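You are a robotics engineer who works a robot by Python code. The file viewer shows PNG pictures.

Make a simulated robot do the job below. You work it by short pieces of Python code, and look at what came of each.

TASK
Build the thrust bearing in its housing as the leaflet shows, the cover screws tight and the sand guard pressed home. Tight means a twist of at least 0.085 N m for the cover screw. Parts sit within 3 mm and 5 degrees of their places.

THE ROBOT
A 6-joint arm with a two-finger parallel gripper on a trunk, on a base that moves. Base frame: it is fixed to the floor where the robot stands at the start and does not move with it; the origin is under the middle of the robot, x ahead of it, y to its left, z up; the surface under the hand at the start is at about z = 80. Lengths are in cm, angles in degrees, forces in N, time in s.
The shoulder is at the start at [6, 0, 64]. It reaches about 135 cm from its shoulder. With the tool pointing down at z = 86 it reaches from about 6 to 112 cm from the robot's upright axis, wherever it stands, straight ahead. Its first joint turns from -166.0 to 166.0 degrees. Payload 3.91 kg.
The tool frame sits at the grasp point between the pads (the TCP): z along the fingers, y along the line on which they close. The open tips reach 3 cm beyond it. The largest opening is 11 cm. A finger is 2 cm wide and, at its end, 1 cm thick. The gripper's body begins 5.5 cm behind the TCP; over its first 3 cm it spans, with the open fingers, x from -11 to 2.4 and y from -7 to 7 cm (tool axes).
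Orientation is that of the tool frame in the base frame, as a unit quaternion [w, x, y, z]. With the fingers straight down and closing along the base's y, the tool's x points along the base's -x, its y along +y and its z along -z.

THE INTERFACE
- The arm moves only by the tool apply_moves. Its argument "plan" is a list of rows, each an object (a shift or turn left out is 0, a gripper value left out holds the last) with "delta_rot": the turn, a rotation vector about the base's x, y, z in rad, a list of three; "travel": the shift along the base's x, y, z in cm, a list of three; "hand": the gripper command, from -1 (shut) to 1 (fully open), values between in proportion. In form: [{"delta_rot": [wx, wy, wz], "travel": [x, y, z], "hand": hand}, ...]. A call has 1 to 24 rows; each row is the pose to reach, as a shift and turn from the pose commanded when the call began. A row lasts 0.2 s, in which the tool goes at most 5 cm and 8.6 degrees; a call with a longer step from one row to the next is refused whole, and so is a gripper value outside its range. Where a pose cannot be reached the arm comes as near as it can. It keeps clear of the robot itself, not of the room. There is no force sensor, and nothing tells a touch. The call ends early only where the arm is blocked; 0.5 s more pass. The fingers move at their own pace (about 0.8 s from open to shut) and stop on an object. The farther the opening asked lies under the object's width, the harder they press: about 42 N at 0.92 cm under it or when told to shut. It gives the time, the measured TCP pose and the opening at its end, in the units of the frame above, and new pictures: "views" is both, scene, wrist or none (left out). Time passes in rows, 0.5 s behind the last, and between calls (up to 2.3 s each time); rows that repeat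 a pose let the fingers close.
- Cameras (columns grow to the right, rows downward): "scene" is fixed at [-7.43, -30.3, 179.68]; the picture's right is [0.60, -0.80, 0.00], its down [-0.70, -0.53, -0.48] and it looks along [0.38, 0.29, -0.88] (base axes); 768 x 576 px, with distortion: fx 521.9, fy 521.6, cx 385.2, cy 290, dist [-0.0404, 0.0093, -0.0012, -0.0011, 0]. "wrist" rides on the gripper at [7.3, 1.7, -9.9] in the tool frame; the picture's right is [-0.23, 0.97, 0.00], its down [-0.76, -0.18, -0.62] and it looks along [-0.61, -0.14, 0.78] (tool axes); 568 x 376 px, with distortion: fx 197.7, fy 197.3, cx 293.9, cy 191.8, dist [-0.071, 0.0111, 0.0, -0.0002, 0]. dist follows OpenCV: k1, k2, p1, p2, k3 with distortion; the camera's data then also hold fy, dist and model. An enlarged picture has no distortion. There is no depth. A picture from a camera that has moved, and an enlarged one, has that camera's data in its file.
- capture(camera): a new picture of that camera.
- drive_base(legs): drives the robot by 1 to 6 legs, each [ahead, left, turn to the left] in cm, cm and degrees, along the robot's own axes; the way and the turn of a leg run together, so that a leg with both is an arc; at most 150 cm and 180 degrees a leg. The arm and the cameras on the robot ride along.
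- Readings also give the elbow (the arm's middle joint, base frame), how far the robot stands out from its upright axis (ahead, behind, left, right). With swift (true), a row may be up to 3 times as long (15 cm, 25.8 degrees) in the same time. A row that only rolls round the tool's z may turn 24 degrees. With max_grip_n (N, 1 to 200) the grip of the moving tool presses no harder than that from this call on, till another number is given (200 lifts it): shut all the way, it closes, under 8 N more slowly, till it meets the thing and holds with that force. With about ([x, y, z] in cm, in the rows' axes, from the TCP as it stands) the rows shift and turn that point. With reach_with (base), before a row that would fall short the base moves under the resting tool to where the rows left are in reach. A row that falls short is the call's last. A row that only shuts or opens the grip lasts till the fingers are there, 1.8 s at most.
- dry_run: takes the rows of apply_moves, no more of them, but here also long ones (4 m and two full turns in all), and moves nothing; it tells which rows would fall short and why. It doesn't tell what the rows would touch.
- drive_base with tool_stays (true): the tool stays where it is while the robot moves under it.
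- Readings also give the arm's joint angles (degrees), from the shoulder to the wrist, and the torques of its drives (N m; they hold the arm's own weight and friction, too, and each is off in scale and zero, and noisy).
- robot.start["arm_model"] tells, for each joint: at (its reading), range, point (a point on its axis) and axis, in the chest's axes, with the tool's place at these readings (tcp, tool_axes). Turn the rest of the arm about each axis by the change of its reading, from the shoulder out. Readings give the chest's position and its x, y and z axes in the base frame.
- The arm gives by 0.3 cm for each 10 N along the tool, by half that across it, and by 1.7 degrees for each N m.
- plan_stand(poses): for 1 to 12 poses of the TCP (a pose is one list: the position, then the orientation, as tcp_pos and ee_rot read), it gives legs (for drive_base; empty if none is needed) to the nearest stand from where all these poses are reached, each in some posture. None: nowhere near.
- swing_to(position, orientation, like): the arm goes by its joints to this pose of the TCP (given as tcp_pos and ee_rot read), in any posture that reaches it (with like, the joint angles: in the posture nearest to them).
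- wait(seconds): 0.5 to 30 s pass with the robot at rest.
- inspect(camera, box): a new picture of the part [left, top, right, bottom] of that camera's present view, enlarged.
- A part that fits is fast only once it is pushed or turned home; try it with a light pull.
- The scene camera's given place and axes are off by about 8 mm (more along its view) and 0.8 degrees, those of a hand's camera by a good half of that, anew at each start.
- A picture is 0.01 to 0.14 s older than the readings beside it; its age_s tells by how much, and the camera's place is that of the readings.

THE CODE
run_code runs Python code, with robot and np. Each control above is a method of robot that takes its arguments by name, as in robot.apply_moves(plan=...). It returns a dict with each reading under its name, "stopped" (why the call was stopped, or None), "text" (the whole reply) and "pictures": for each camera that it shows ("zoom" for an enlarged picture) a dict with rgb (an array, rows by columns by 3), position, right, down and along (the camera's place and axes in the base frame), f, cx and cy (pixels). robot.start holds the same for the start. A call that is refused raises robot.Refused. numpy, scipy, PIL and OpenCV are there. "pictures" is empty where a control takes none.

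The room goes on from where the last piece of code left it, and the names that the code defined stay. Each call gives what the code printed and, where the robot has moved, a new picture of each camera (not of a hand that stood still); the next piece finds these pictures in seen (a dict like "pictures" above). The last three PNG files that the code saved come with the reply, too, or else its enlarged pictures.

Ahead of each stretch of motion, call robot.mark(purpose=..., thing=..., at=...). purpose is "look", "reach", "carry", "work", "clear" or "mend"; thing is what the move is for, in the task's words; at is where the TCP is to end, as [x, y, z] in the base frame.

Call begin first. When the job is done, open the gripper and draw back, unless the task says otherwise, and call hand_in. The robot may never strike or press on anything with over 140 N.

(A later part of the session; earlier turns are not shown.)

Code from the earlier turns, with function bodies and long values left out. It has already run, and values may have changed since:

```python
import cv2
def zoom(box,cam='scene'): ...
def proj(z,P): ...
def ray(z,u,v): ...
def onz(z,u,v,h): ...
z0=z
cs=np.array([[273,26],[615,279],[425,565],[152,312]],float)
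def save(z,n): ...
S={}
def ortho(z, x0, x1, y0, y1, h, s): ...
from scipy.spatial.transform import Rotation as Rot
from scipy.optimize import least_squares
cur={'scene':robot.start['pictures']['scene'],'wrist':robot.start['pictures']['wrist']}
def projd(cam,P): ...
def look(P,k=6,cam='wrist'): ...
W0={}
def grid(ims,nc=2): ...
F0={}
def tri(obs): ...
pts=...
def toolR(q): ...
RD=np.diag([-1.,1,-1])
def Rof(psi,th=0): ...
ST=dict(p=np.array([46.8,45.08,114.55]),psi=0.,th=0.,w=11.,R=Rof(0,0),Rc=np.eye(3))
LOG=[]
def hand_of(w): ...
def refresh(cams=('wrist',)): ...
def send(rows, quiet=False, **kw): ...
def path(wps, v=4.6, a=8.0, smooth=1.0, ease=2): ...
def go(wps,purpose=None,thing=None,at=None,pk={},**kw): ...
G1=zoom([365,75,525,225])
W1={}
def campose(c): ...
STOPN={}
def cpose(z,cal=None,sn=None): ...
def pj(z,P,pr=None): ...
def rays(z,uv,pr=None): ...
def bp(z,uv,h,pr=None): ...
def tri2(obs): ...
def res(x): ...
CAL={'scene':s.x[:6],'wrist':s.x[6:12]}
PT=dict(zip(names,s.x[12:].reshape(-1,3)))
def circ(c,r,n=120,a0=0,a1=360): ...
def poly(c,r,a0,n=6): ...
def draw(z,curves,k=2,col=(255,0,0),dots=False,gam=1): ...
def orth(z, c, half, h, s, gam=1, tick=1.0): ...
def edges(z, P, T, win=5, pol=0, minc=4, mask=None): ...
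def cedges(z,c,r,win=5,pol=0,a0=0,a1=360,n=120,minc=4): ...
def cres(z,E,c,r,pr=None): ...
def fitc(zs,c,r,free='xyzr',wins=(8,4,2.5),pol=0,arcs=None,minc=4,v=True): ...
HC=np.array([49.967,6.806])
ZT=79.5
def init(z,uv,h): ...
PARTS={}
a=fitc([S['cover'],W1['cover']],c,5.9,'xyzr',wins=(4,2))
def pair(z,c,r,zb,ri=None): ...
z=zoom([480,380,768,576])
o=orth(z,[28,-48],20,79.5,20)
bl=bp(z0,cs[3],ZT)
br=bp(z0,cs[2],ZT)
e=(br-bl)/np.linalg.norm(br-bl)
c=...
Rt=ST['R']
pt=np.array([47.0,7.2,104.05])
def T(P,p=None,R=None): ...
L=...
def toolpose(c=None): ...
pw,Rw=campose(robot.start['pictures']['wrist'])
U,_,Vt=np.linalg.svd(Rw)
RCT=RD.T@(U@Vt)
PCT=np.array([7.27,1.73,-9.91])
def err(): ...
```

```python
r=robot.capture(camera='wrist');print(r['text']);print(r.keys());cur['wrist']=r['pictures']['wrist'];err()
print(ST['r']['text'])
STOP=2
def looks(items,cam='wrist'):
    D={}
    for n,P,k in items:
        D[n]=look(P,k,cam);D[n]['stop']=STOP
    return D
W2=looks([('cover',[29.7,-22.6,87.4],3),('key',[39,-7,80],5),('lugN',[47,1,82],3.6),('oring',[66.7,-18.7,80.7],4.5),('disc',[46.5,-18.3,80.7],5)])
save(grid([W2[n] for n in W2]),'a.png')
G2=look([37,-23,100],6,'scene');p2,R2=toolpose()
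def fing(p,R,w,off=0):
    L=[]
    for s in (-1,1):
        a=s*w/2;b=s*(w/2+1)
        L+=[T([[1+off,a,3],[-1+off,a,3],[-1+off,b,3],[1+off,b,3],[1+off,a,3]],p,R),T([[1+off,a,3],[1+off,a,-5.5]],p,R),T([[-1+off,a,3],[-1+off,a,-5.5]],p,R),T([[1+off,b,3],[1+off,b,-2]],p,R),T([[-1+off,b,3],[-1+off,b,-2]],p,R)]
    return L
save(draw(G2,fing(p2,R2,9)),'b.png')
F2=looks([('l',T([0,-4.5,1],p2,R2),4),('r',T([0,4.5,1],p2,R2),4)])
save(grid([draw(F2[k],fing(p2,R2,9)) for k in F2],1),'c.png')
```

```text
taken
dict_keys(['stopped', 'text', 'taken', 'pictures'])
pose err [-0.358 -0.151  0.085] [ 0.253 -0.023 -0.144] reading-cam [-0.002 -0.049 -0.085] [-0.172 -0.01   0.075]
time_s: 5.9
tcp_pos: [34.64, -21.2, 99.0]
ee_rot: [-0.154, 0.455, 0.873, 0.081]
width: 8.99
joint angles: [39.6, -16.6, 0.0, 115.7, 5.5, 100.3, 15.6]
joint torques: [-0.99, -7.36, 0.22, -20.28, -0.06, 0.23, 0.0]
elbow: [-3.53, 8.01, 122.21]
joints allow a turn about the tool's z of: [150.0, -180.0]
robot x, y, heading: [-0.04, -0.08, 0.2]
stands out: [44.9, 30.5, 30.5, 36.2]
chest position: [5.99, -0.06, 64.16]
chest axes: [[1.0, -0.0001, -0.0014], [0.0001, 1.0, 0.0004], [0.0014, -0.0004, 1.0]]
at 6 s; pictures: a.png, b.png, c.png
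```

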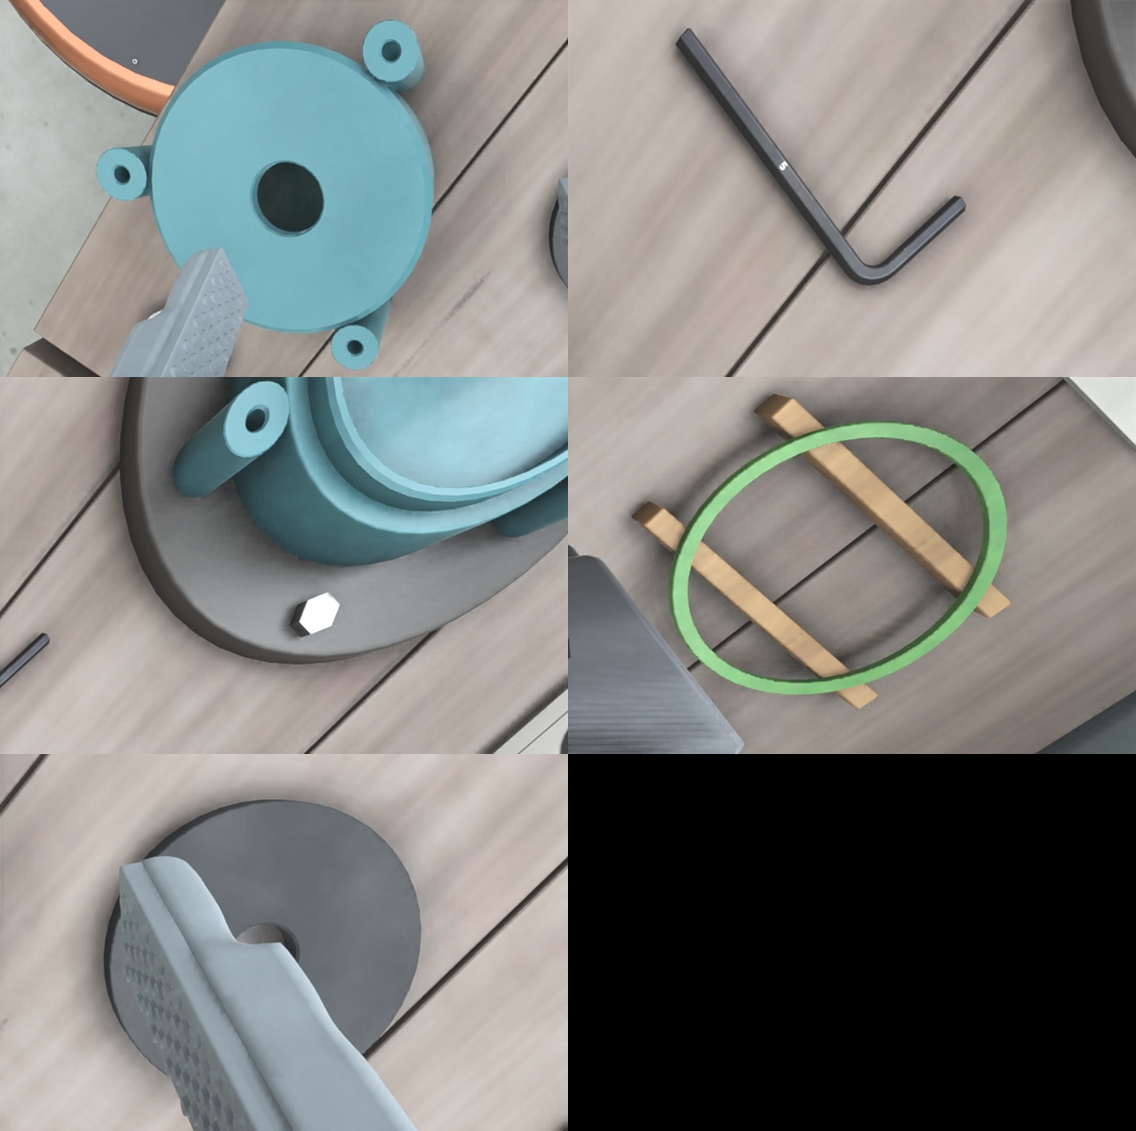

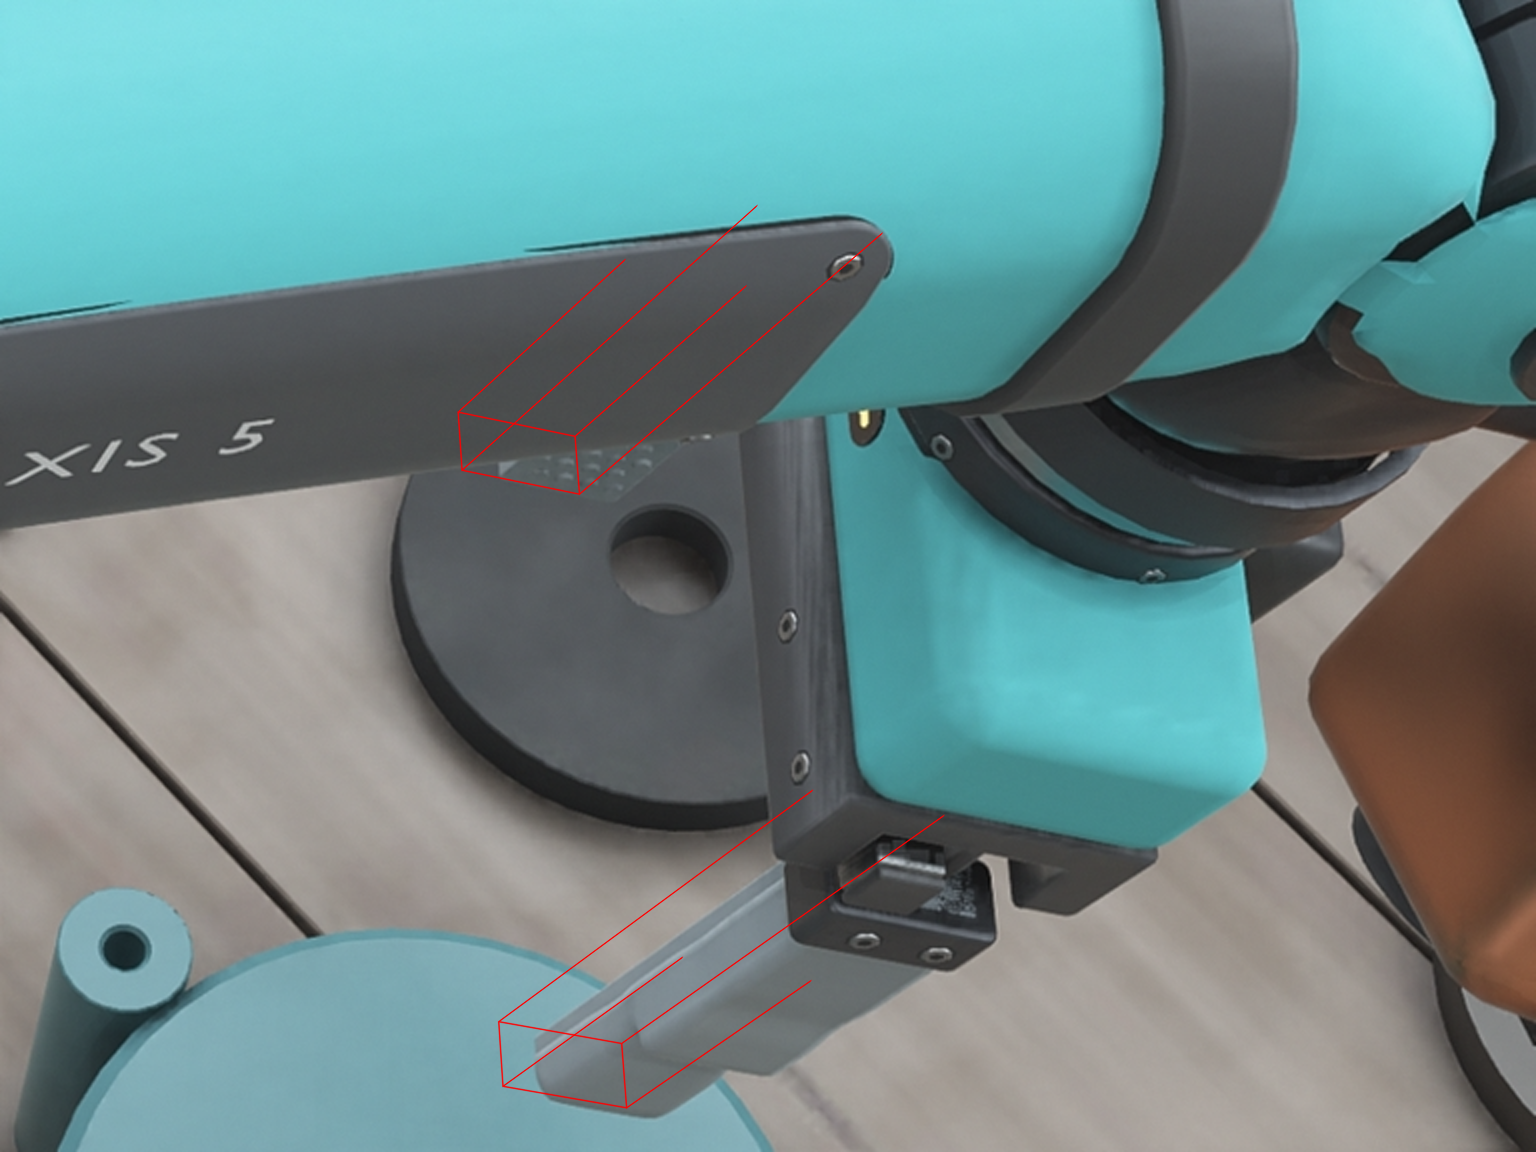

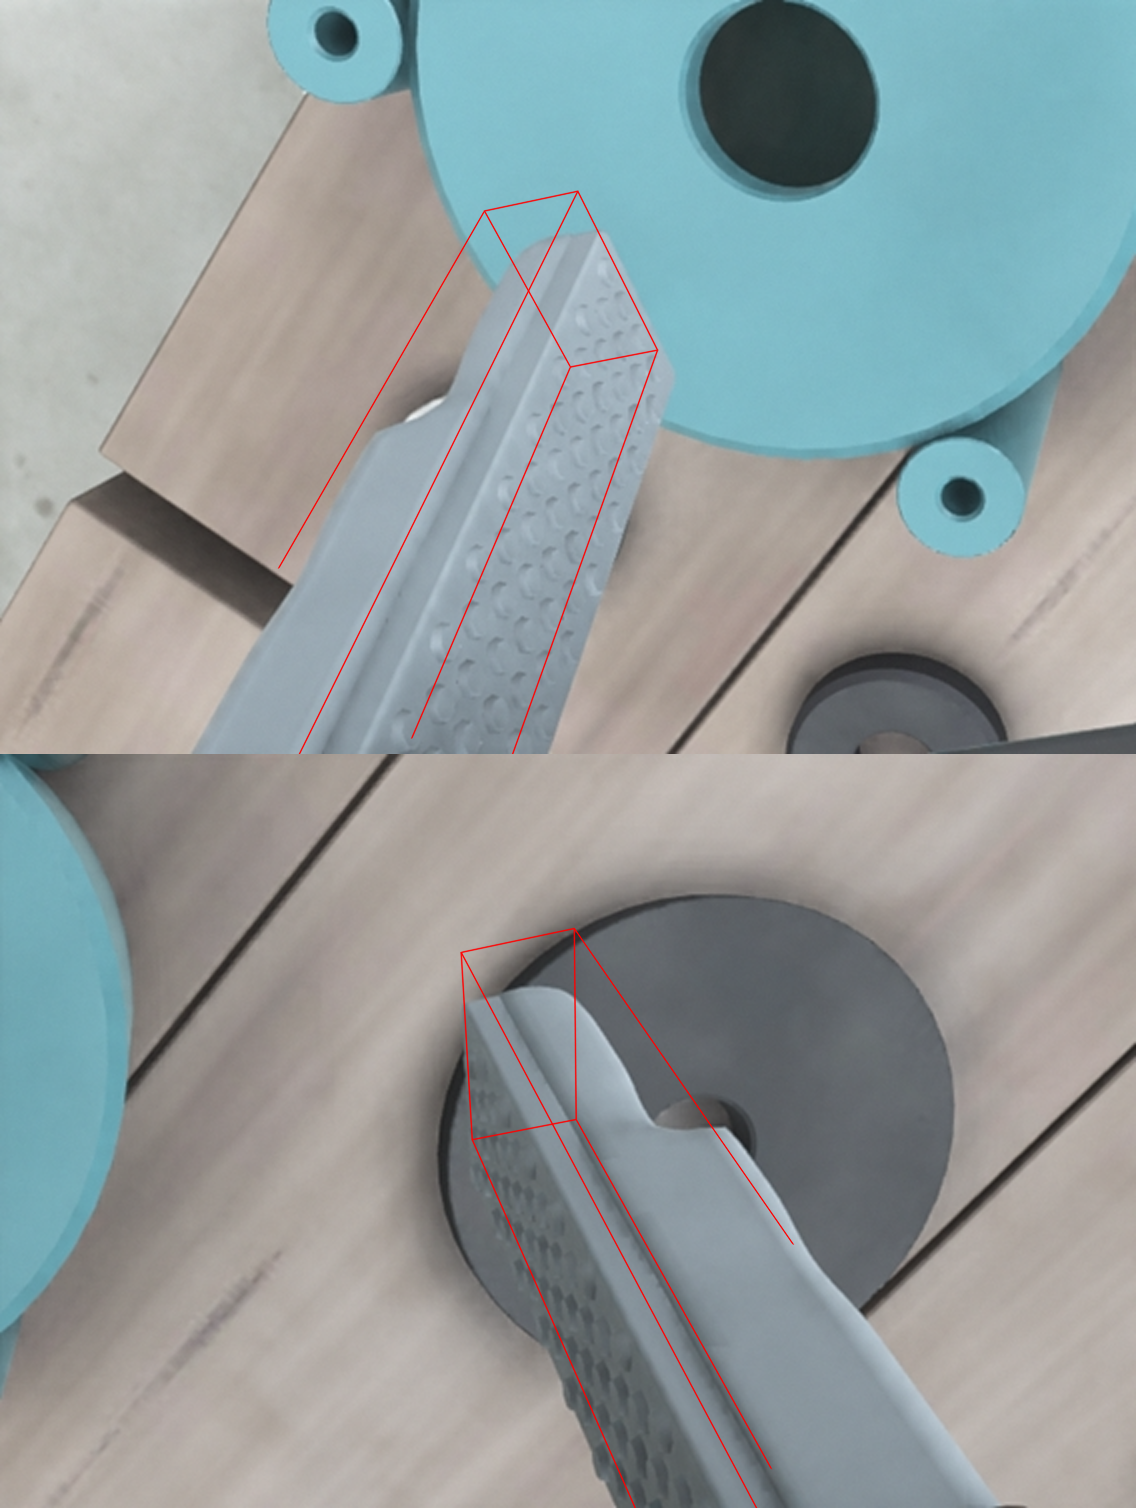

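```python
STOPS={0:dict(p=np.array([46.8,45.08,114.55]),R=RD.copy(),rd=toolpose(robot.start['pictures']['wrist'])),
       1:dict(p=LOG[0]['p'],R=LOG[0]['R'],rd=toolpose(LOG[0]['cam'])),2:dict(p=LOG[1]['p'],R=LOG[1]['R'],rd=toolpose(LOG[1]['cam']))}
def cobs(z,P,r,wins=(10,5,2.5),pol=0,minfrac=.55,arc=(0,360)):
    x=np.r_[P,r].astype(float)
    for w in wins:
        E=cedges(z,x[:3],x[3],w,pol,*arc,n=60)
        if len(E)<60*minfrac: return None
        s=least_squares(lambda y:cres(z,E,[y[0],y[1],x[2]],y[2]),x[[0,1,3]],loss='cauchy',f_scale=max(.4,w/5));x[[0,1,3]]=s.x
    if (abs(s.fun)<1).sum()<60*minfrac or abs(x[3]-r)>.08*r+.03: return None
    return pj(z,x[:3]),x[3]
def blob(z,uv,rad,thr=None):
    g=z['rgb'].astype(float).min(-1);u,v=int(round(uv[0])),int(round(uv[1]))
    sub=cv2.resize(g[v-rad:v+rad+1,u-rad:u+rad+1],None,fx=4,fy=4,interpolation=cv2.INTER_LINEAR)
    c=sub[4*rad-4:4*rad+8,4*rad-4:4*rad+8].mean();t=thr or c-45
    n,lab=cv2.connectedComponents((sub>t).astype('u1'));m=lab==lab[4*rad+2,4*rad+2]
    ys,xs=np.nonzero(m);return np.array([u-rad+(xs.mean()+.5)/4-.5,v-rad+(ys.mean()+.5)/4-.5])
OBS=[]  # (name,view,uv,sigma)
for n in pts:
    for z,u,v in pts[n]:
        if n in ('lugL','lugF','lugN','cl1','cl2','cl3'):
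            o=cobs(z,PT[n],0.98);print(n,o and o[1],o and o[0]-[u,v])
            OBS.append((n,z,o[0] if o else np.array([u,v]),.35 if o else 1))
        elif n.startswith('bolt'):
            b=blob(z,[u,v],32);print(n,b-[u,v]);OBS.append((n,z,b,.5))
        elif n in('bush',): continue
        else: OBS.append((n,z,np.array([u,v],float),1.0 if n not in('rail1','rail2','key') else 2))
for n,z,uv in [('cl1',W2['cover'],[391,50]),('cl2',W2['cover'],[355,347]),('cl3',W2['cover'],[121,174]),('lugN',W2['lugN'],[256,419-377])]:
    o=cobs(z,bp(z,uv,PT[n][2]),.98,wins=(5,2.5));print(n,o,'pred',pj(z,PT[n]));OBS.append((n,z,o[0],.35))
OBS.append(('boltR',W2['lugN'],blob(W2['lugN'],[318,613-377],32),.5))
OBS.append(('k5',W2['key'],np.array([783-568,165.]),1));OBS.append(('key',W2['key'],np.array([962-568,203.]),2))
OBS.append(('rail1',W2['oring'],np.array([779-568,405-377.]),2.5))
o=cobs(W1['house'],PT['lugL'],.98,minfrac=.4);print(o)
if o: OBS.append(('lugL',W1['house'],o[0],.5))
for z in [S['run'],W0['bush'],W1['bush']]:
    o=cobs(z,PARTS['bush'][:3],2.09);print('bush',o and o[1])
    if o: OBS.append(('bush',z,o[0],.5))
for z in [S['oring'],W2['oring']]:
    o=cobs(z,PARTS['oring'][:3] if z is S['oring'] else bp(z,[838-568,559-377],80.77),6.19,wins=(14,7,3) if z is W2['oring'] else (3,2));print('oring',o and o[1])
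```

```text
lugL 1.0203508114463413 [-0.269  0.125]
lugL 1.0413439354291207 [-0.13  -0.002]
lugF 1.0144422578838643 [-1.092  0.054]
lugF 1.0241185251129794 [-0.353  0.413]
lugF 1.0251054007768496 [-0.383  0.972]
lugN 1.0301383282526844 [0.436 0.56 ]
lugN 1.014875437047329 [-0.509 -0.339]
lugN 1.0274187945325588 [-0.181  0.439]
boltN [0.053 0.248]
Traceback (most recent call last):
  File "code17", line 25, in <module>
    b=blob(z,[u,v],32);print(n,b-[u,v]);OBS.append((n,z,b,.5))
  File "code17", line 14, in blob
    sub=cv2.resize(g[v-rad:v+rad+1,u-rad:u+rad+1],None,fx=4,fy=4,interpolation=cv2.INTER_LINEAR)
cv2.error: OpenCV(4.12.0) /io/opencv/modules/imgproc/src/resize.cpp:4208: error: (-215:Assertion failed) !ssize.empty() in function 'resize'
at 6 s; pictures: none, as the robot has not moved
```

```python
def blob(z,uv,rad,thr=None):
    g=np.pad(z['rgb'].astype(float).min(-1),rad);u,v=int(round(uv[0])),int(round(uv[1]))
    sub=cv2.resize(g[v:v+2*rad+1,u:u+2*rad+1],None,fx=4,fy=4,interpolation=cv2.INTER_LINEAR)
    c=sub[4*rad-4:4*rad+8,4*rad-4:4*rad+8].mean();t=thr or c-45
    n,lab=cv2.connectedComponents((sub>t).astype('u1'));m=lab==lab[4*rad+2,4*rad+2]
    ys,xs=np.nonzero(m);return np.array([u-rad+(xs.mean()+.5)/4-.5,v-rad+(ys.mean()+.5)/4-.5])
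OBS=[]
for n in pts:
    for z,u,v in pts[n]:
        if n in ('lugL','lugF','lugN','cl1','cl2','cl3'):
            o=cobs(z,PT[n],1.02)
            OBS.append((n,z,o[0] if o else np.array([u,v]),.35 if o else 1))
        elif n.startswith('bolt'):
            b=blob(z,[u,v],32);print(n,b-[u,v]);OBS.append((n,z,b,.5))
        elif n in('bush',): continue
        else: OBS.append((n,z,np.array([u,v],float),1.0 if n not in('rail1','rail2','key') else 2))
for n,z,uv in [('cl1',W2['cover'],[391,50]),('cl2',W2['cover'],[355,347]),('cl3',W2['cover'],[121,174]),('lugN',W2['lugN'],[256,419-377])]:
    o=cobs(z,bp(z,uv,PT[n][2]),1.02,wins=(5,2.5));print(n,o,'pred',pj(z,PT[n]));OBS.append((n,z,o[0],.35))
OBS.append(('boltR',W2['lugN'],blob(W2['lugN'],[318,613-377],32),.5))
OBS.append(('k5',W2['key'],np.array([783-568,165.]),1));OBS.append(('key',W2['key'],np.array([962-568,203.]),2))
o=cobs(W1['house'],PT['lugL'],1.02,minfrac=.4);print(o)
if o: OBS.append(('lugL',W1['house'],o[0],.5))
for z in [S['run'],W0['bush'],W1['bush']]:
    o=cobs(z,PARTS['bush'][:3],2.09);print('bush',o and o[1])
    if o: OBS.append(('bush',z,o[0],.5))
G2['stop']=2;G1['stop']=1
# finger pad corners: (view,stop,width,side,xsign,uv)
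FO=[(F0['l'],0,11,-1,1,[355,50]),(F0['l'],0,11,-1,-1,[391,115]),(F0['r'],0,11,1,1,[120,72]),(F0['r'],0,11,1,-1,[121,152]),
    (F2['l'],2,9,-1,1,[605/2,231/2]),(F2['l'],2,9,-1,-1,[677/2,378/2]),(F2['r'],2,9,1,1,[467/2,(1000-754)/2]),(F2['r'],2,9,1,-1,[472/2,(1180-754)/2]),
    (G2,2,9,1,-1,[616/2,503/2]),(G2,2,9,-1,1,[534/2,1042/2]),(G1,1,11,1,1,[377/2,733/2])]
def tpose(i,sn=None):
    sn=STOPN if sn is None else sn;s=STOPS[i];n=sn.get(i)
    if n is None: return s['p'],s['R']
    return s['p']+n[:3],Rot.from_rotvec(np.radians(n[3:])).as_matrix()@s['R']
def cpose(z,cal=None,sn=None):
    cal=CAL if cal is None else cal;c=cal[z['cam']]
    if z['cam']=='wrist':
        p,R=tpose(z['stop'],sn);return p+R@(PCT+c[:3]),R@RCT@Rot.from_rotvec(np.radians(c[3:])).as_matrix()
    if '_R' not in z:
        U,_,Vt=np.linalg.svd(np.array([z['right'],z['down'],z['along']]).T); z['_R']=U@Vt
    R=z['_R'];return z['position']+R@c[:3],R@Rot.from_rotvec(np.radians(c[3:])).as_matrix()
LEVEL=[('lugL','lugF'),('lugL','lugN'),('cl1','cl2'),('cl1','cl3'),('sc1','sc2'),('sc1','sc3'),('boltN','boltR'),('boltN','boltF'),('rivS','rivP'),('rail1','rail2')]
def BA(sp=.15,sr=.25,v=True):
    global CAL,STOPN,PT
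    names=sorted({o[0] for o in OBS});st=sorted({o[1]['stop'] for o in OBS if o[1]['cam']=='wrist'}|{f[1] for f in FO})
    def un(x): return {'scene':x[:6],'wrist':x[6:12]},dict(zip(st,x[12:12+6*len(st)].reshape(-1,6))),dict(zip(names,x[12+6*len(st):].reshape(-1,3)))
    def res(x,show=False):
        cal,sn,D=un(x);r=[];pc={}
        def cp(z):
            k=z['stop'] if z['cam']=='wrist' else -1
            if k not in pc: pc[k]=cpose(z,cal,sn)
            return pc[k]
        for n,z,uv,sg in OBS:
            e=pj(z,D[n],cp(z))-uv;r+=list(e/sg)
            if show and np.abs(e/sg).max()>2.5: print(' ',n,z['cam'],z.get('stop'),e)
        for z,i,w,sd,sx,uv in FO:
            p,R=tpose(i,sn);e=pj(z,p+R@[sx,sd*w/2,3],cp(z))-uv;r+=list(e/3)
            if show: print('  fing',z['cam'],i,sd,sx,e)
        for a,b in LEVEL: r.append((D[a][2]-D[b][2])/0.01)
        r+=list(((D['lugL']+D['lugF']+D['lugN'])/3-D['shaft'])[:2]/0.02)
        r+=list(x[:3]/.8)+list(x[3:6]/.8)+list(x[6:9]/.45)+list(x[9:12]/.45)
        for i in st: r+=list(sn[i][:3]/sp)+list(sn[i][3:]/sr)
        return np.array(r)
    x0=np.r_[CAL['scene'],CAL['wrist'],np.concatenate([STOPN.get(i,np.zeros(6)) for i in st]),np.concatenate([PT[n] for n in names])]
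    s=least_squares(res,x0,loss='soft_l1',f_scale=1.5)
    CAL,sn,D=un(s.x);STOPN.update(sn);PT.update(D)
    if v:
        print(CAL,s.cost);res(s.x,True)
        for i in st:
            rp,rR=STOPS[i]['rd'];print(i,'true-cmd',sn[i],'read-cmd',rp-STOPS[i]['p'],np.degrees(Rot.from_matrix(rR@STOPS[i]['R'].T).as_rotvec()))
CAL['wrist']=np.zeros(6);BA()
for n in ['shaft','lugL','lugF','lugN','cl1','cl2','cl3','k5','rivS','bush','sc1']: print(n,PT[n])
```

```text
boltN [0.053 0.248]
boltN [-0.753  0.236]
boltR [0.666 0.838]
boltR [-0.019  0.198]
boltF [-1.671  1.378]
boltF [ 0.312 -0.142]
cl1 (array([390.306,  51.154]), np.float64(1.0723855668378366)) pred [394.31   50.982]
cl2 (array([354.213, 347.239]), np.float64(1.0931799769264623)) pred [356.982 347.388]
cl3 (array([120.731, 174.127]), np.float64(1.0969641873550078)) pred [123.085 173.665]
lugN (array([255.883,  42.325]), np.float64(1.0333892105282074)) pred [266.593  39.368]
(array([377.346,  13.087]), np.float64(1.035267356910255))
bush 2.079631665596947
bush 2.1198558506760947
bush 2.088270968558982
{'scene': array([-0.518,  0.26 ,  0.512,  0.545, -0.636,  0.177]), 'wrist': array([ 0.66 ,  0.184, -0.255,  0.418,  0.211, -0.262])} 20.61745115057202
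  fing wrist 0 -1 1 [-0.057 -2.274]
  fing wrist 0 -1 -1 [1.48  2.959]
  fing wrist 0 1 1 [-0.712  0.252]
  fing wrist 0 1 -1 [-1.39  -3.497]
  fing wrist 2 -1 1 [-0.488 -1.663]
  fing wrist 2 -1 -1 [0.712 1.337]
  fing wrist 2 1 1 [-2.061  1.403]
  fing wrist 2 1 -1 [0.116 0.57 ]
  fing scene 2 1 -1 [ 0.408 -0.645]
  fing scene 2 -1 1 [-0.249 -5.63 ]
  fing scene 1 1 1 [ 0.202 -0.381]
0 true-cmd [-0.007 -0.13  -0.022  0.041  0.064  0.069] read-cmd [ 0.  0. -0.] [0. 0. 0.]
1 true-cmd [ 0.044  0.178  0.042 -0.197 -0.025  0.042] read-cmd [-0.006  0.195  0.045] [-0.011  0.073 -0.069]
2 true-cmd [-0.026 -0.041 -0.     0.24  -0.019 -0.072] read-cmd [-0.358 -0.151  0.085] [ 0.253 -0.023 -0.144]
shaft [49.451  7.21  94.832]
lugL [47.57  14.08  83.886]
lugF [56.333  5.383 83.887]
lugN [44.42   2.144 83.885]
cl1 [ 31.485 -15.181  87.737]
cl2 [ 34.709 -27.07   87.737]
cl3 [ 22.805 -23.915  87.737]
k5 [37.    -5.865 80.453]
rivS [61.85  30.879 80.679]
bush [60.81  19.803 81.475]
sc1 [62.59  33.565 89.857]
at 6 s; pictures: none, as the robot has not moved
```

```python
ZT=80.0
def refit():
    global HC
    for n,z,uv,h,r in [('wash',S['wash'],[262,402],.7,2.77),('guard',S['wash'],[484,178],1.2,1.11),('carr',S['carr'],[523,338],1.2,4.8),('disc',S['key'],[605,286],1.2,1.05),('brown',S['oring'],[575,386],.8,1.88),('oring',S['oring'],[305,243],1.27,6.19)]:
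        print(n,end=' ');PARTS[n]=fitc([z],bp(z,uv,ZT+h),r,'xyr',wins=(5,3,2))
    HC=(PT['lugL']+PT['lugF']+PT['lugN'])[:2]/3;print('HC',HC)
refit()
def tcp_for(P,q,psi,th): return np.asarray(P,float)-Rof(psi,th)@np.asarray(q,float)
def qtilt(th,d,h):
    # tool point that lies d beside (toward +x) and h above the lowest tip corner
    t=np.radians(th);return np.array([-1,0,3.])+d*np.array([np.cos(t),0,np.sin(t)])+h*np.array([np.sin(t),0,-np.cos(t)])
qW=qtilt(32,.25,-.12)   # centre of the washer's underside
Pw=np.r_[PARTS['wash'][:2],ZT]
ph=tcp_for(Pw+[0,0,5],qW,-60,32);print(ph)
NS=[3]
def newstop():
    global STOP
    STOP=NS[0];NS[0]+=1
    STOPS[STOP]=dict(p=ST['p'].copy(),R=ST['R'].copy(),rd=toolpose(),w=ST['r']['width'])
    print('stop',STOP,'read-cmd',STOPS[STOP]['rd'][0]-ST['p'],np.degrees(Rot.from_matrix(STOPS[STOP]['rd'][1]@ST['R'].T).as_rotvec()))
go([(ph+[2,3,6],-59,30,7.8),(ph,-60,32,7.5)],'reach','washer',at=ph-[0,0,5]);newstop()
W3=looks([('wash',Pw+[0,0,.7],3),('guard',PARTS['guard'][:3],5),('cl3',PT['cl3'],5),('cl2',PT['cl2'],5)])
p,R=tpose(STOP)
save(draw(W3['wash'],fing(p,R,7.5)+pair(0,PARTS['wash'],2.77,ZT,1.74)),'a.png')
save(grid([draw(W3['guard'],[circ(PARTS['guard'][:3],1.11)],1),draw(W3['cl3'],[PT['cl3']],1),draw(W3['cl2'],[PT['cl2']],1)]),'b.png')
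G3=look(Pw+[1,-2,5],6,'scene');save(draw(G3,fing(p,R,7.5)),'c.png')
```

```text
wash [ 25.321 -34.857  80.7     2.754] n [120] med 0.13
guard [ 35.858 -37.007  81.2     1.102] n [110] med 0.14
carr [ 50.513 -36.269  81.2     4.766] n [109] med 0.11
disc [ 46.292 -17.698  81.2     1.043] n [110] med 0.16
brown [ 67.002 -29.079  80.8     1.871] n [102] med 0.24
oring [ 66.406 -17.911  81.27    6.145] n [120] med 0.16
HC [49.441  7.202]
[ 25.817 -35.716  88.194]
cmd [ 25.817 -35.716  88.194] -60.0 32.0 | tcp [25.79, -35.89, 88.11] [-0.238, 0.481, 0.832, 0.137] w 7.51 j [61.2, -4.7, 0.0, 118.8, -0.6, 97.7, -1.0] tq [-0.63, -19.1, -0.07, -18.63, -0.07, 0.56, -0.08] t 8.5
stop 3 read-cmd [-0.186 -0.036  0.03 ] [ 0.013  0.067 -0.126]
at 9 s; pictures: scene, wrist, a.png, b.png, c.png
```

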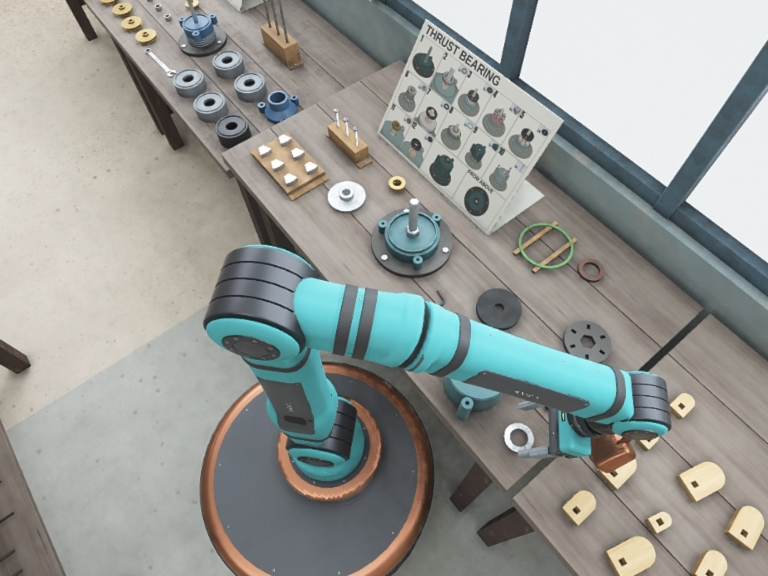

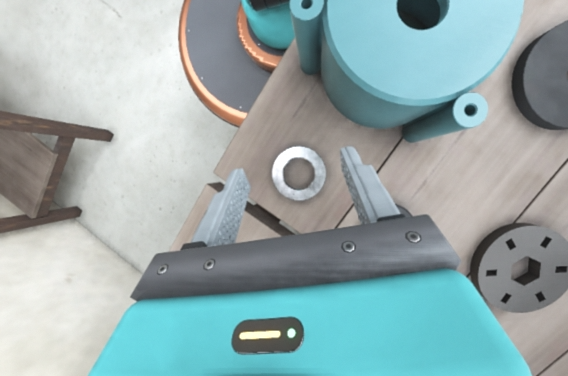

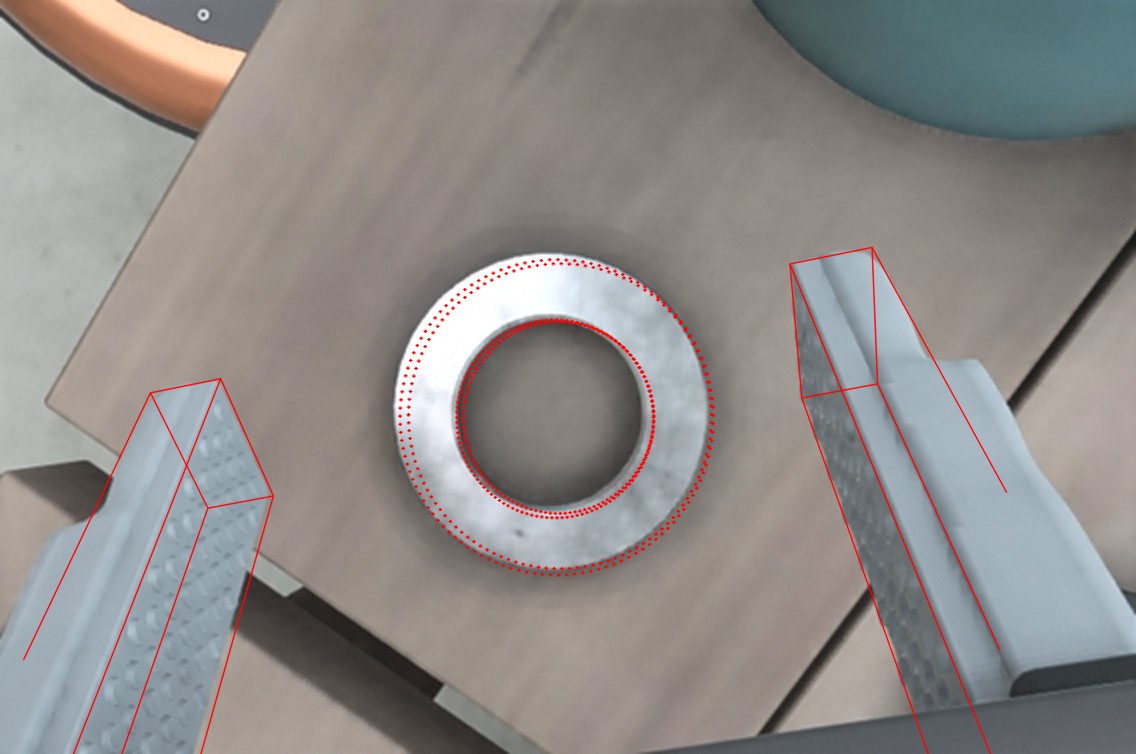

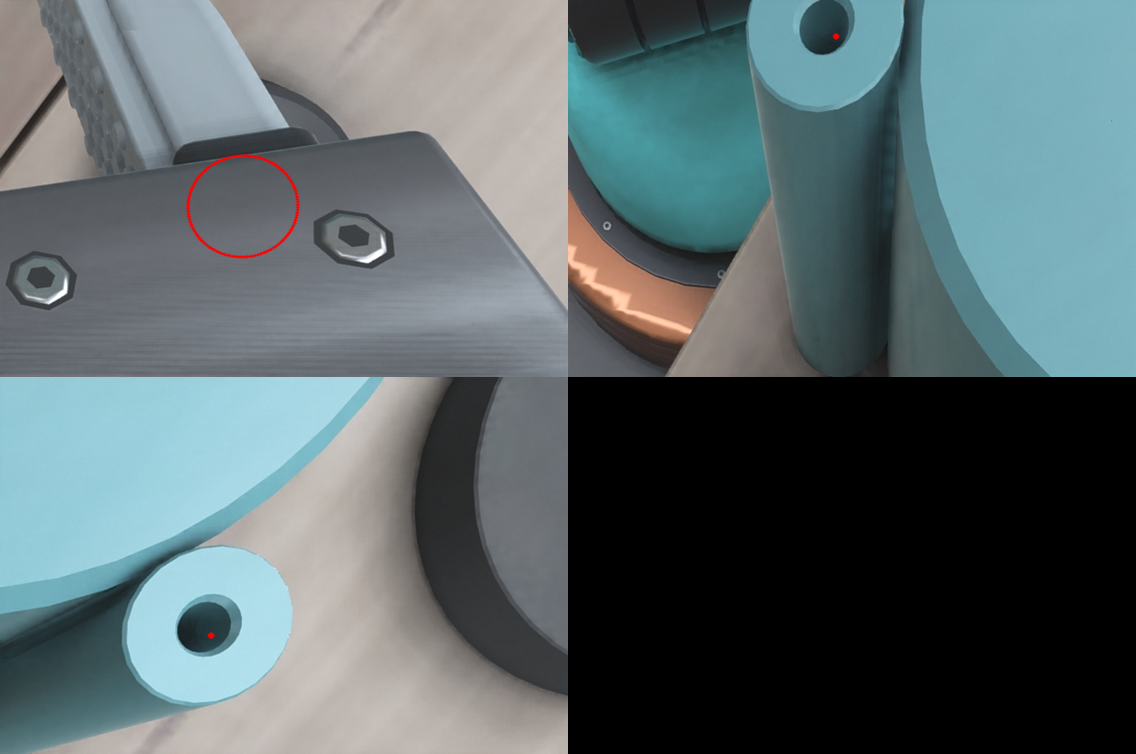

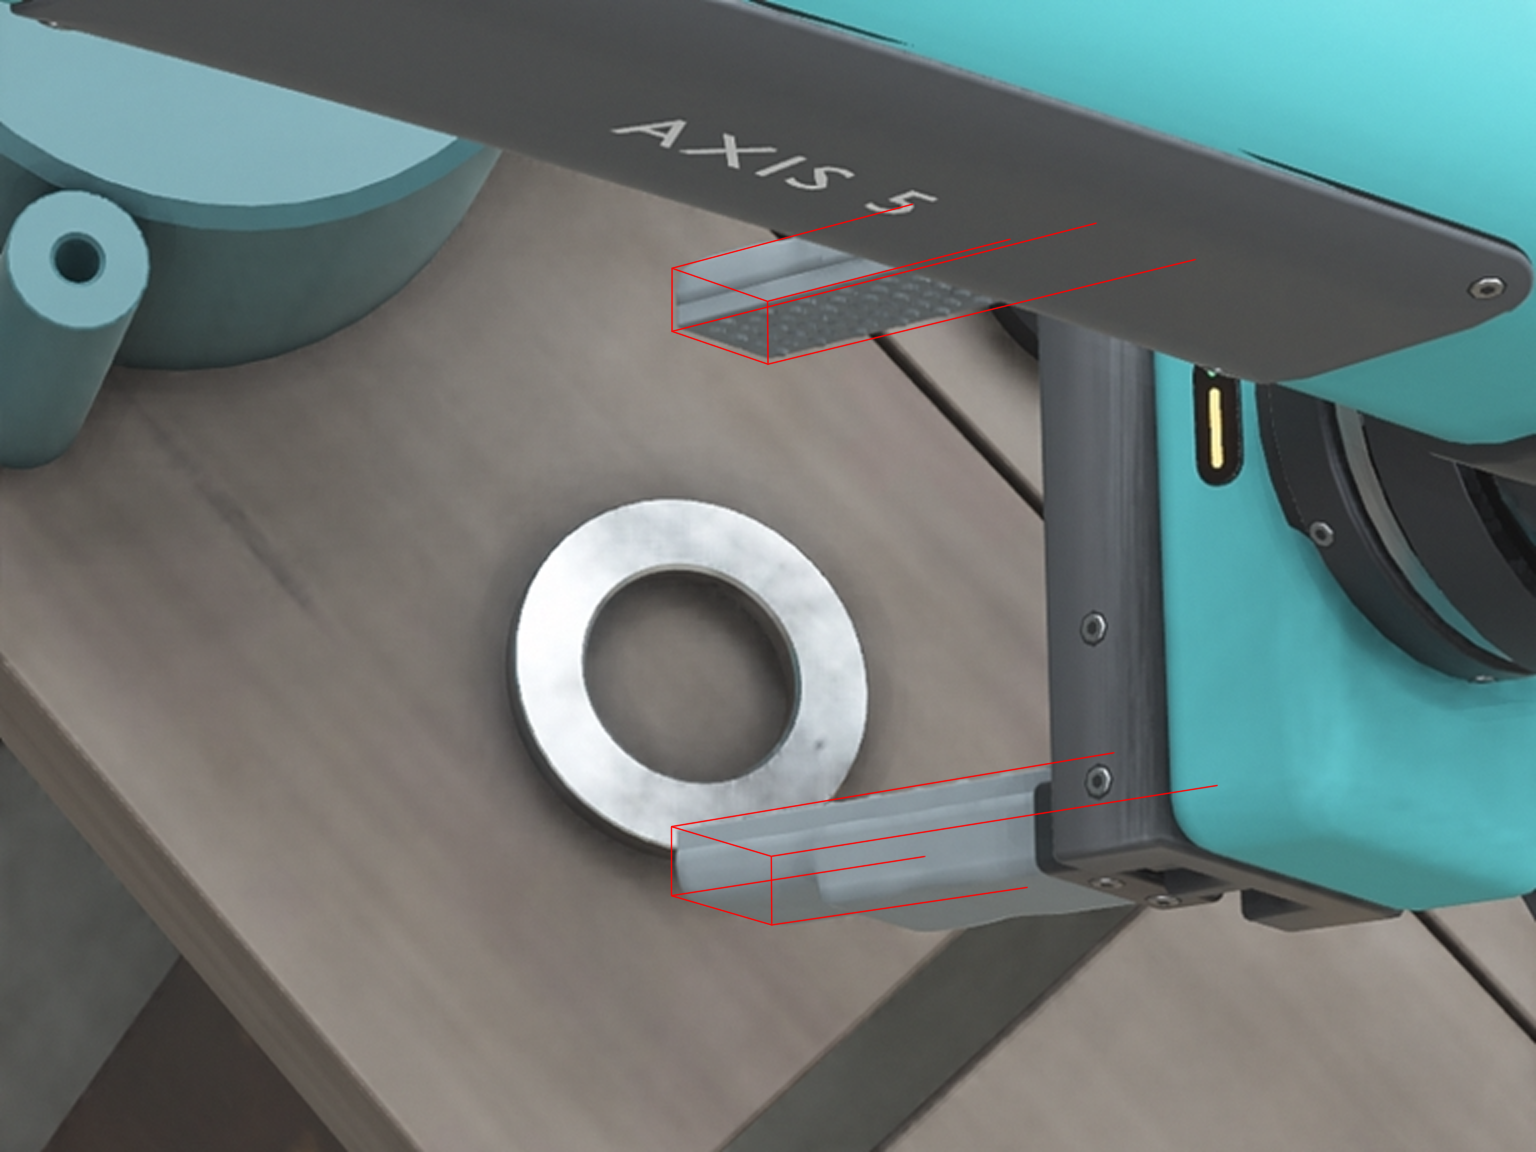

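```python
W3.update(looks([('carr',PARTS['carr'][:3],4)]))
def add(n,z,P,r,sg=.4,**k):
    o=cobs(z,P,r,**k)
    if o is None: print(n,'failed');return
    print(n,z['cam'],'r',round(o[1],3),'d',o[0]-pj(z,P));OBS.append((n,z,o[0],sg));PT.setdefault(n,np.array(P,float))
add('wash',S['wash'],PARTS['wash'][:3],2.755);add('wash',W3['wash'],PARTS['wash'][:3],2.755)
add('cl2',W3['cl2'],PT['cl2'],1.02,wins=(14,6,2.5),sg=.7);add('cl3',W3['cl3'],PT['cl3'],1.02,wins=(14,6,2.5),minfrac=.4,sg=1)
add('carr',S['carr'],PARTS['carr'][:3],4.77);add('carr',W3['carr'],PARTS['carr'][:3],4.77,wins=(6,3,2),sg=.8)
G3['stop']=3
FO+=[(G3,3,7.5,1,1,[676/2,329/2]),(G3,3,7.5,1,-1,[770/2,362/2])]
BA()
for n in ['shaft','lugL','lugF','lugN','cl1','k5','wash','carr']: print(n,PT[n])
print(fitc([W3['wash']],PT['wash'],2.75,'xyr'),fitc([S['wash']],PT['wash'],2.75,'xyr'))
c=PT['carr']
save(draw(W3['carr'],[circ(c,4.77),circ([c[0],c[1],80],4.77)],gam=.7),'a.png')
```

```text
wash scene r 2.754 d [-0.009  0.032]
wash wrist r 2.762 d [-3.195 -3.182]
cl2 wrist r 1.063 d [ -2.75 -10.07]
cl3 wrist r 1.097 d [-12.002 -11.831]
carr scene r 4.766 d [-0.04  -0.036]
carr wrist r 4.78 d [-1.608 -3.032]
{'scene': array([-0.61 ,  0.283,  0.513,  0.56 , -0.607,  0.242]), 'wrist': array([ 0.663,  0.22 , -0.272,  0.404,  0.105, -0.212])} 22.222388599831962
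  fing wrist 0 -1 1 [ 0.166 -2.154]
  fing wrist 0 -1 -1 [1.766 2.912]
  fing wrist 0 1 1 [-1.368 -0.071]
  fing wrist 0 1 -1 [-1.837 -3.876]
  fing wrist 2 -1 1 [-0.387 -1.567]
  fing wrist 2 -1 -1 [0.902 1.262]
  fing wrist 2 1 1 [-2.802  1.082]
  fing wrist 2 1 -1 [-0.387  0.168]
  fing scene 2 1 -1 [ 0.323 -0.389]
  fing scene 2 -1 1 [ 0.015 -5.045]
  fing scene 1 1 1 [ 0.22  -0.175]
  fing scene 3 1 1 [ 0.531 -1.275]
  fing scene 3 1 -1 [ 1.458 -1.284]
0 true-cmd [ 0.017 -0.144 -0.015  0.081  0.06   0.094] read-cmd [ 0.  0. -0.] [0. 0. 0.]
1 true-cmd [ 0.014  0.164  0.064 -0.15  -0.043  0.07 ] read-cmd [-0.006  0.195  0.045] [-0.011  0.073 -0.069]
2 true-cmd [-0.098 -0.027  0.02   0.306 -0.054 -0.071] read-cmd [-0.358 -0.151  0.085] [ 0.253 -0.023 -0.144]
3 true-cmd [ 0.074  0.001 -0.048 -0.107  0.176 -0.043] read-cmd [-0.186 -0.036  0.03 ] [ 0.013  0.067 -0.126]
shaft [49.417  7.207 94.875]
lugL [47.545 14.078 83.933]
lugF [56.292  5.372 83.934]
lugN [44.379  2.149 83.933]
cl1 [ 31.424 -15.155  87.787]
k5 [36.949 -5.847 80.505]
wash [ 25.238 -34.806  80.75 ]
carr [ 50.57  -36.27   80.992]
[ 25.235 -34.802  80.75    2.752] n [120] med 0.16
[ 25.239 -34.81   80.75    2.752] n [120] med 0.12
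[ 25.235 -34.802  80.75    2.752] [ 25.239 -34.81   80.75    2.752]
at 9 s; pictures: a.png
```

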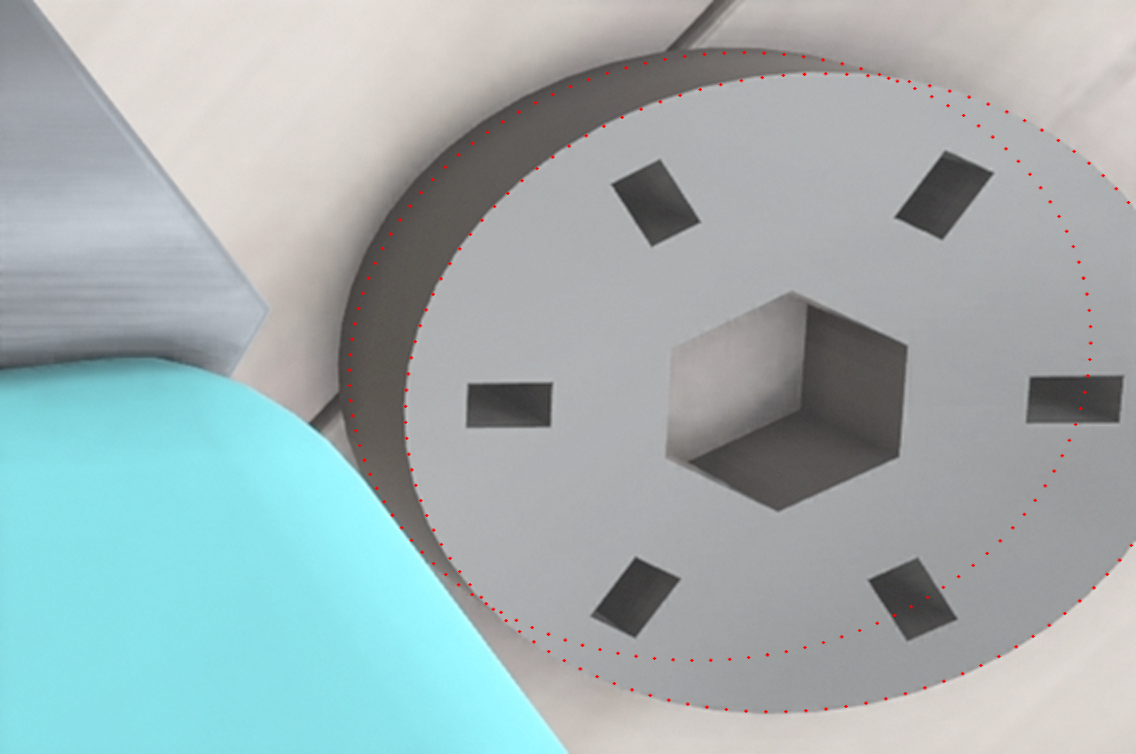

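```python
def aim(P,q,psi=None,th=None,stop=None):
    # command that brings tool point q to P, allowing for this stop's pose error
    psi=ST['psi'] if psi is None else psi;th=ST['th'] if th is None else th
    n=STOPN.get(STOP if stop is None else stop,np.zeros(6))
    R=Rot.from_rotvec(np.radians(n[3:])).as_matrix()@Rof(psi,th)
    return np.asarray(P,float)-R@np.asarray(q,float)-n[:3]
def hold(w,n=1,p=None): return [((ST['p'] if p is None else p).copy(),ST['psi'],ST['th'],w)]*n
pg=aim(np.r_[PT['wash'][:2],80.02],qW);print(pg)
robot.mark(purpose='reach',thing='washer',at=[round(float(a),1) for a in pg])
rows=path([(pg,-60,32,7.0,.4)])
send(rows+hold(7.0,1,pg)+hold(0,1,pg),max_grip_n=20);newstop()
STOPN[STOP]=STOPN[3].copy()
W4=looks([('wash',PT['wash'],2.5)]);p,R=tpose(STOP)
save(draw(W4['wash'],fing(p,R,ST['r']['width'])+[circ(PT['wash'],2.75)]),'a.png')
G=look(Pw+[1,-2,2],6,'scene');save(draw(G,fing(p,R,ST['r']['width'])+[circ(PT['wash'],2.75)]),'b.png')
```

```text
[ 25.668 -35.661  83.262]
cmd [ 25.668 -35.661  83.262] -60.0 32.0 | tcp [25.56, -35.87, 83.18] [-0.239, 0.481, 0.832, 0.138] w 5.52 j [61.2, -2.9, 0.0, 122.6, -0.6, 92.3, -0.9] tq [-1.49, -18.87, 0.29, -17.77, -0.08, 0.26, -0.05] t 11.3
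stop 4 read-cmd [-0.133  0.007  0.102] [ 0.102  0.192 -0.06 ]
at 11 s; pictures: scene, wrist, a.png, b.png
```

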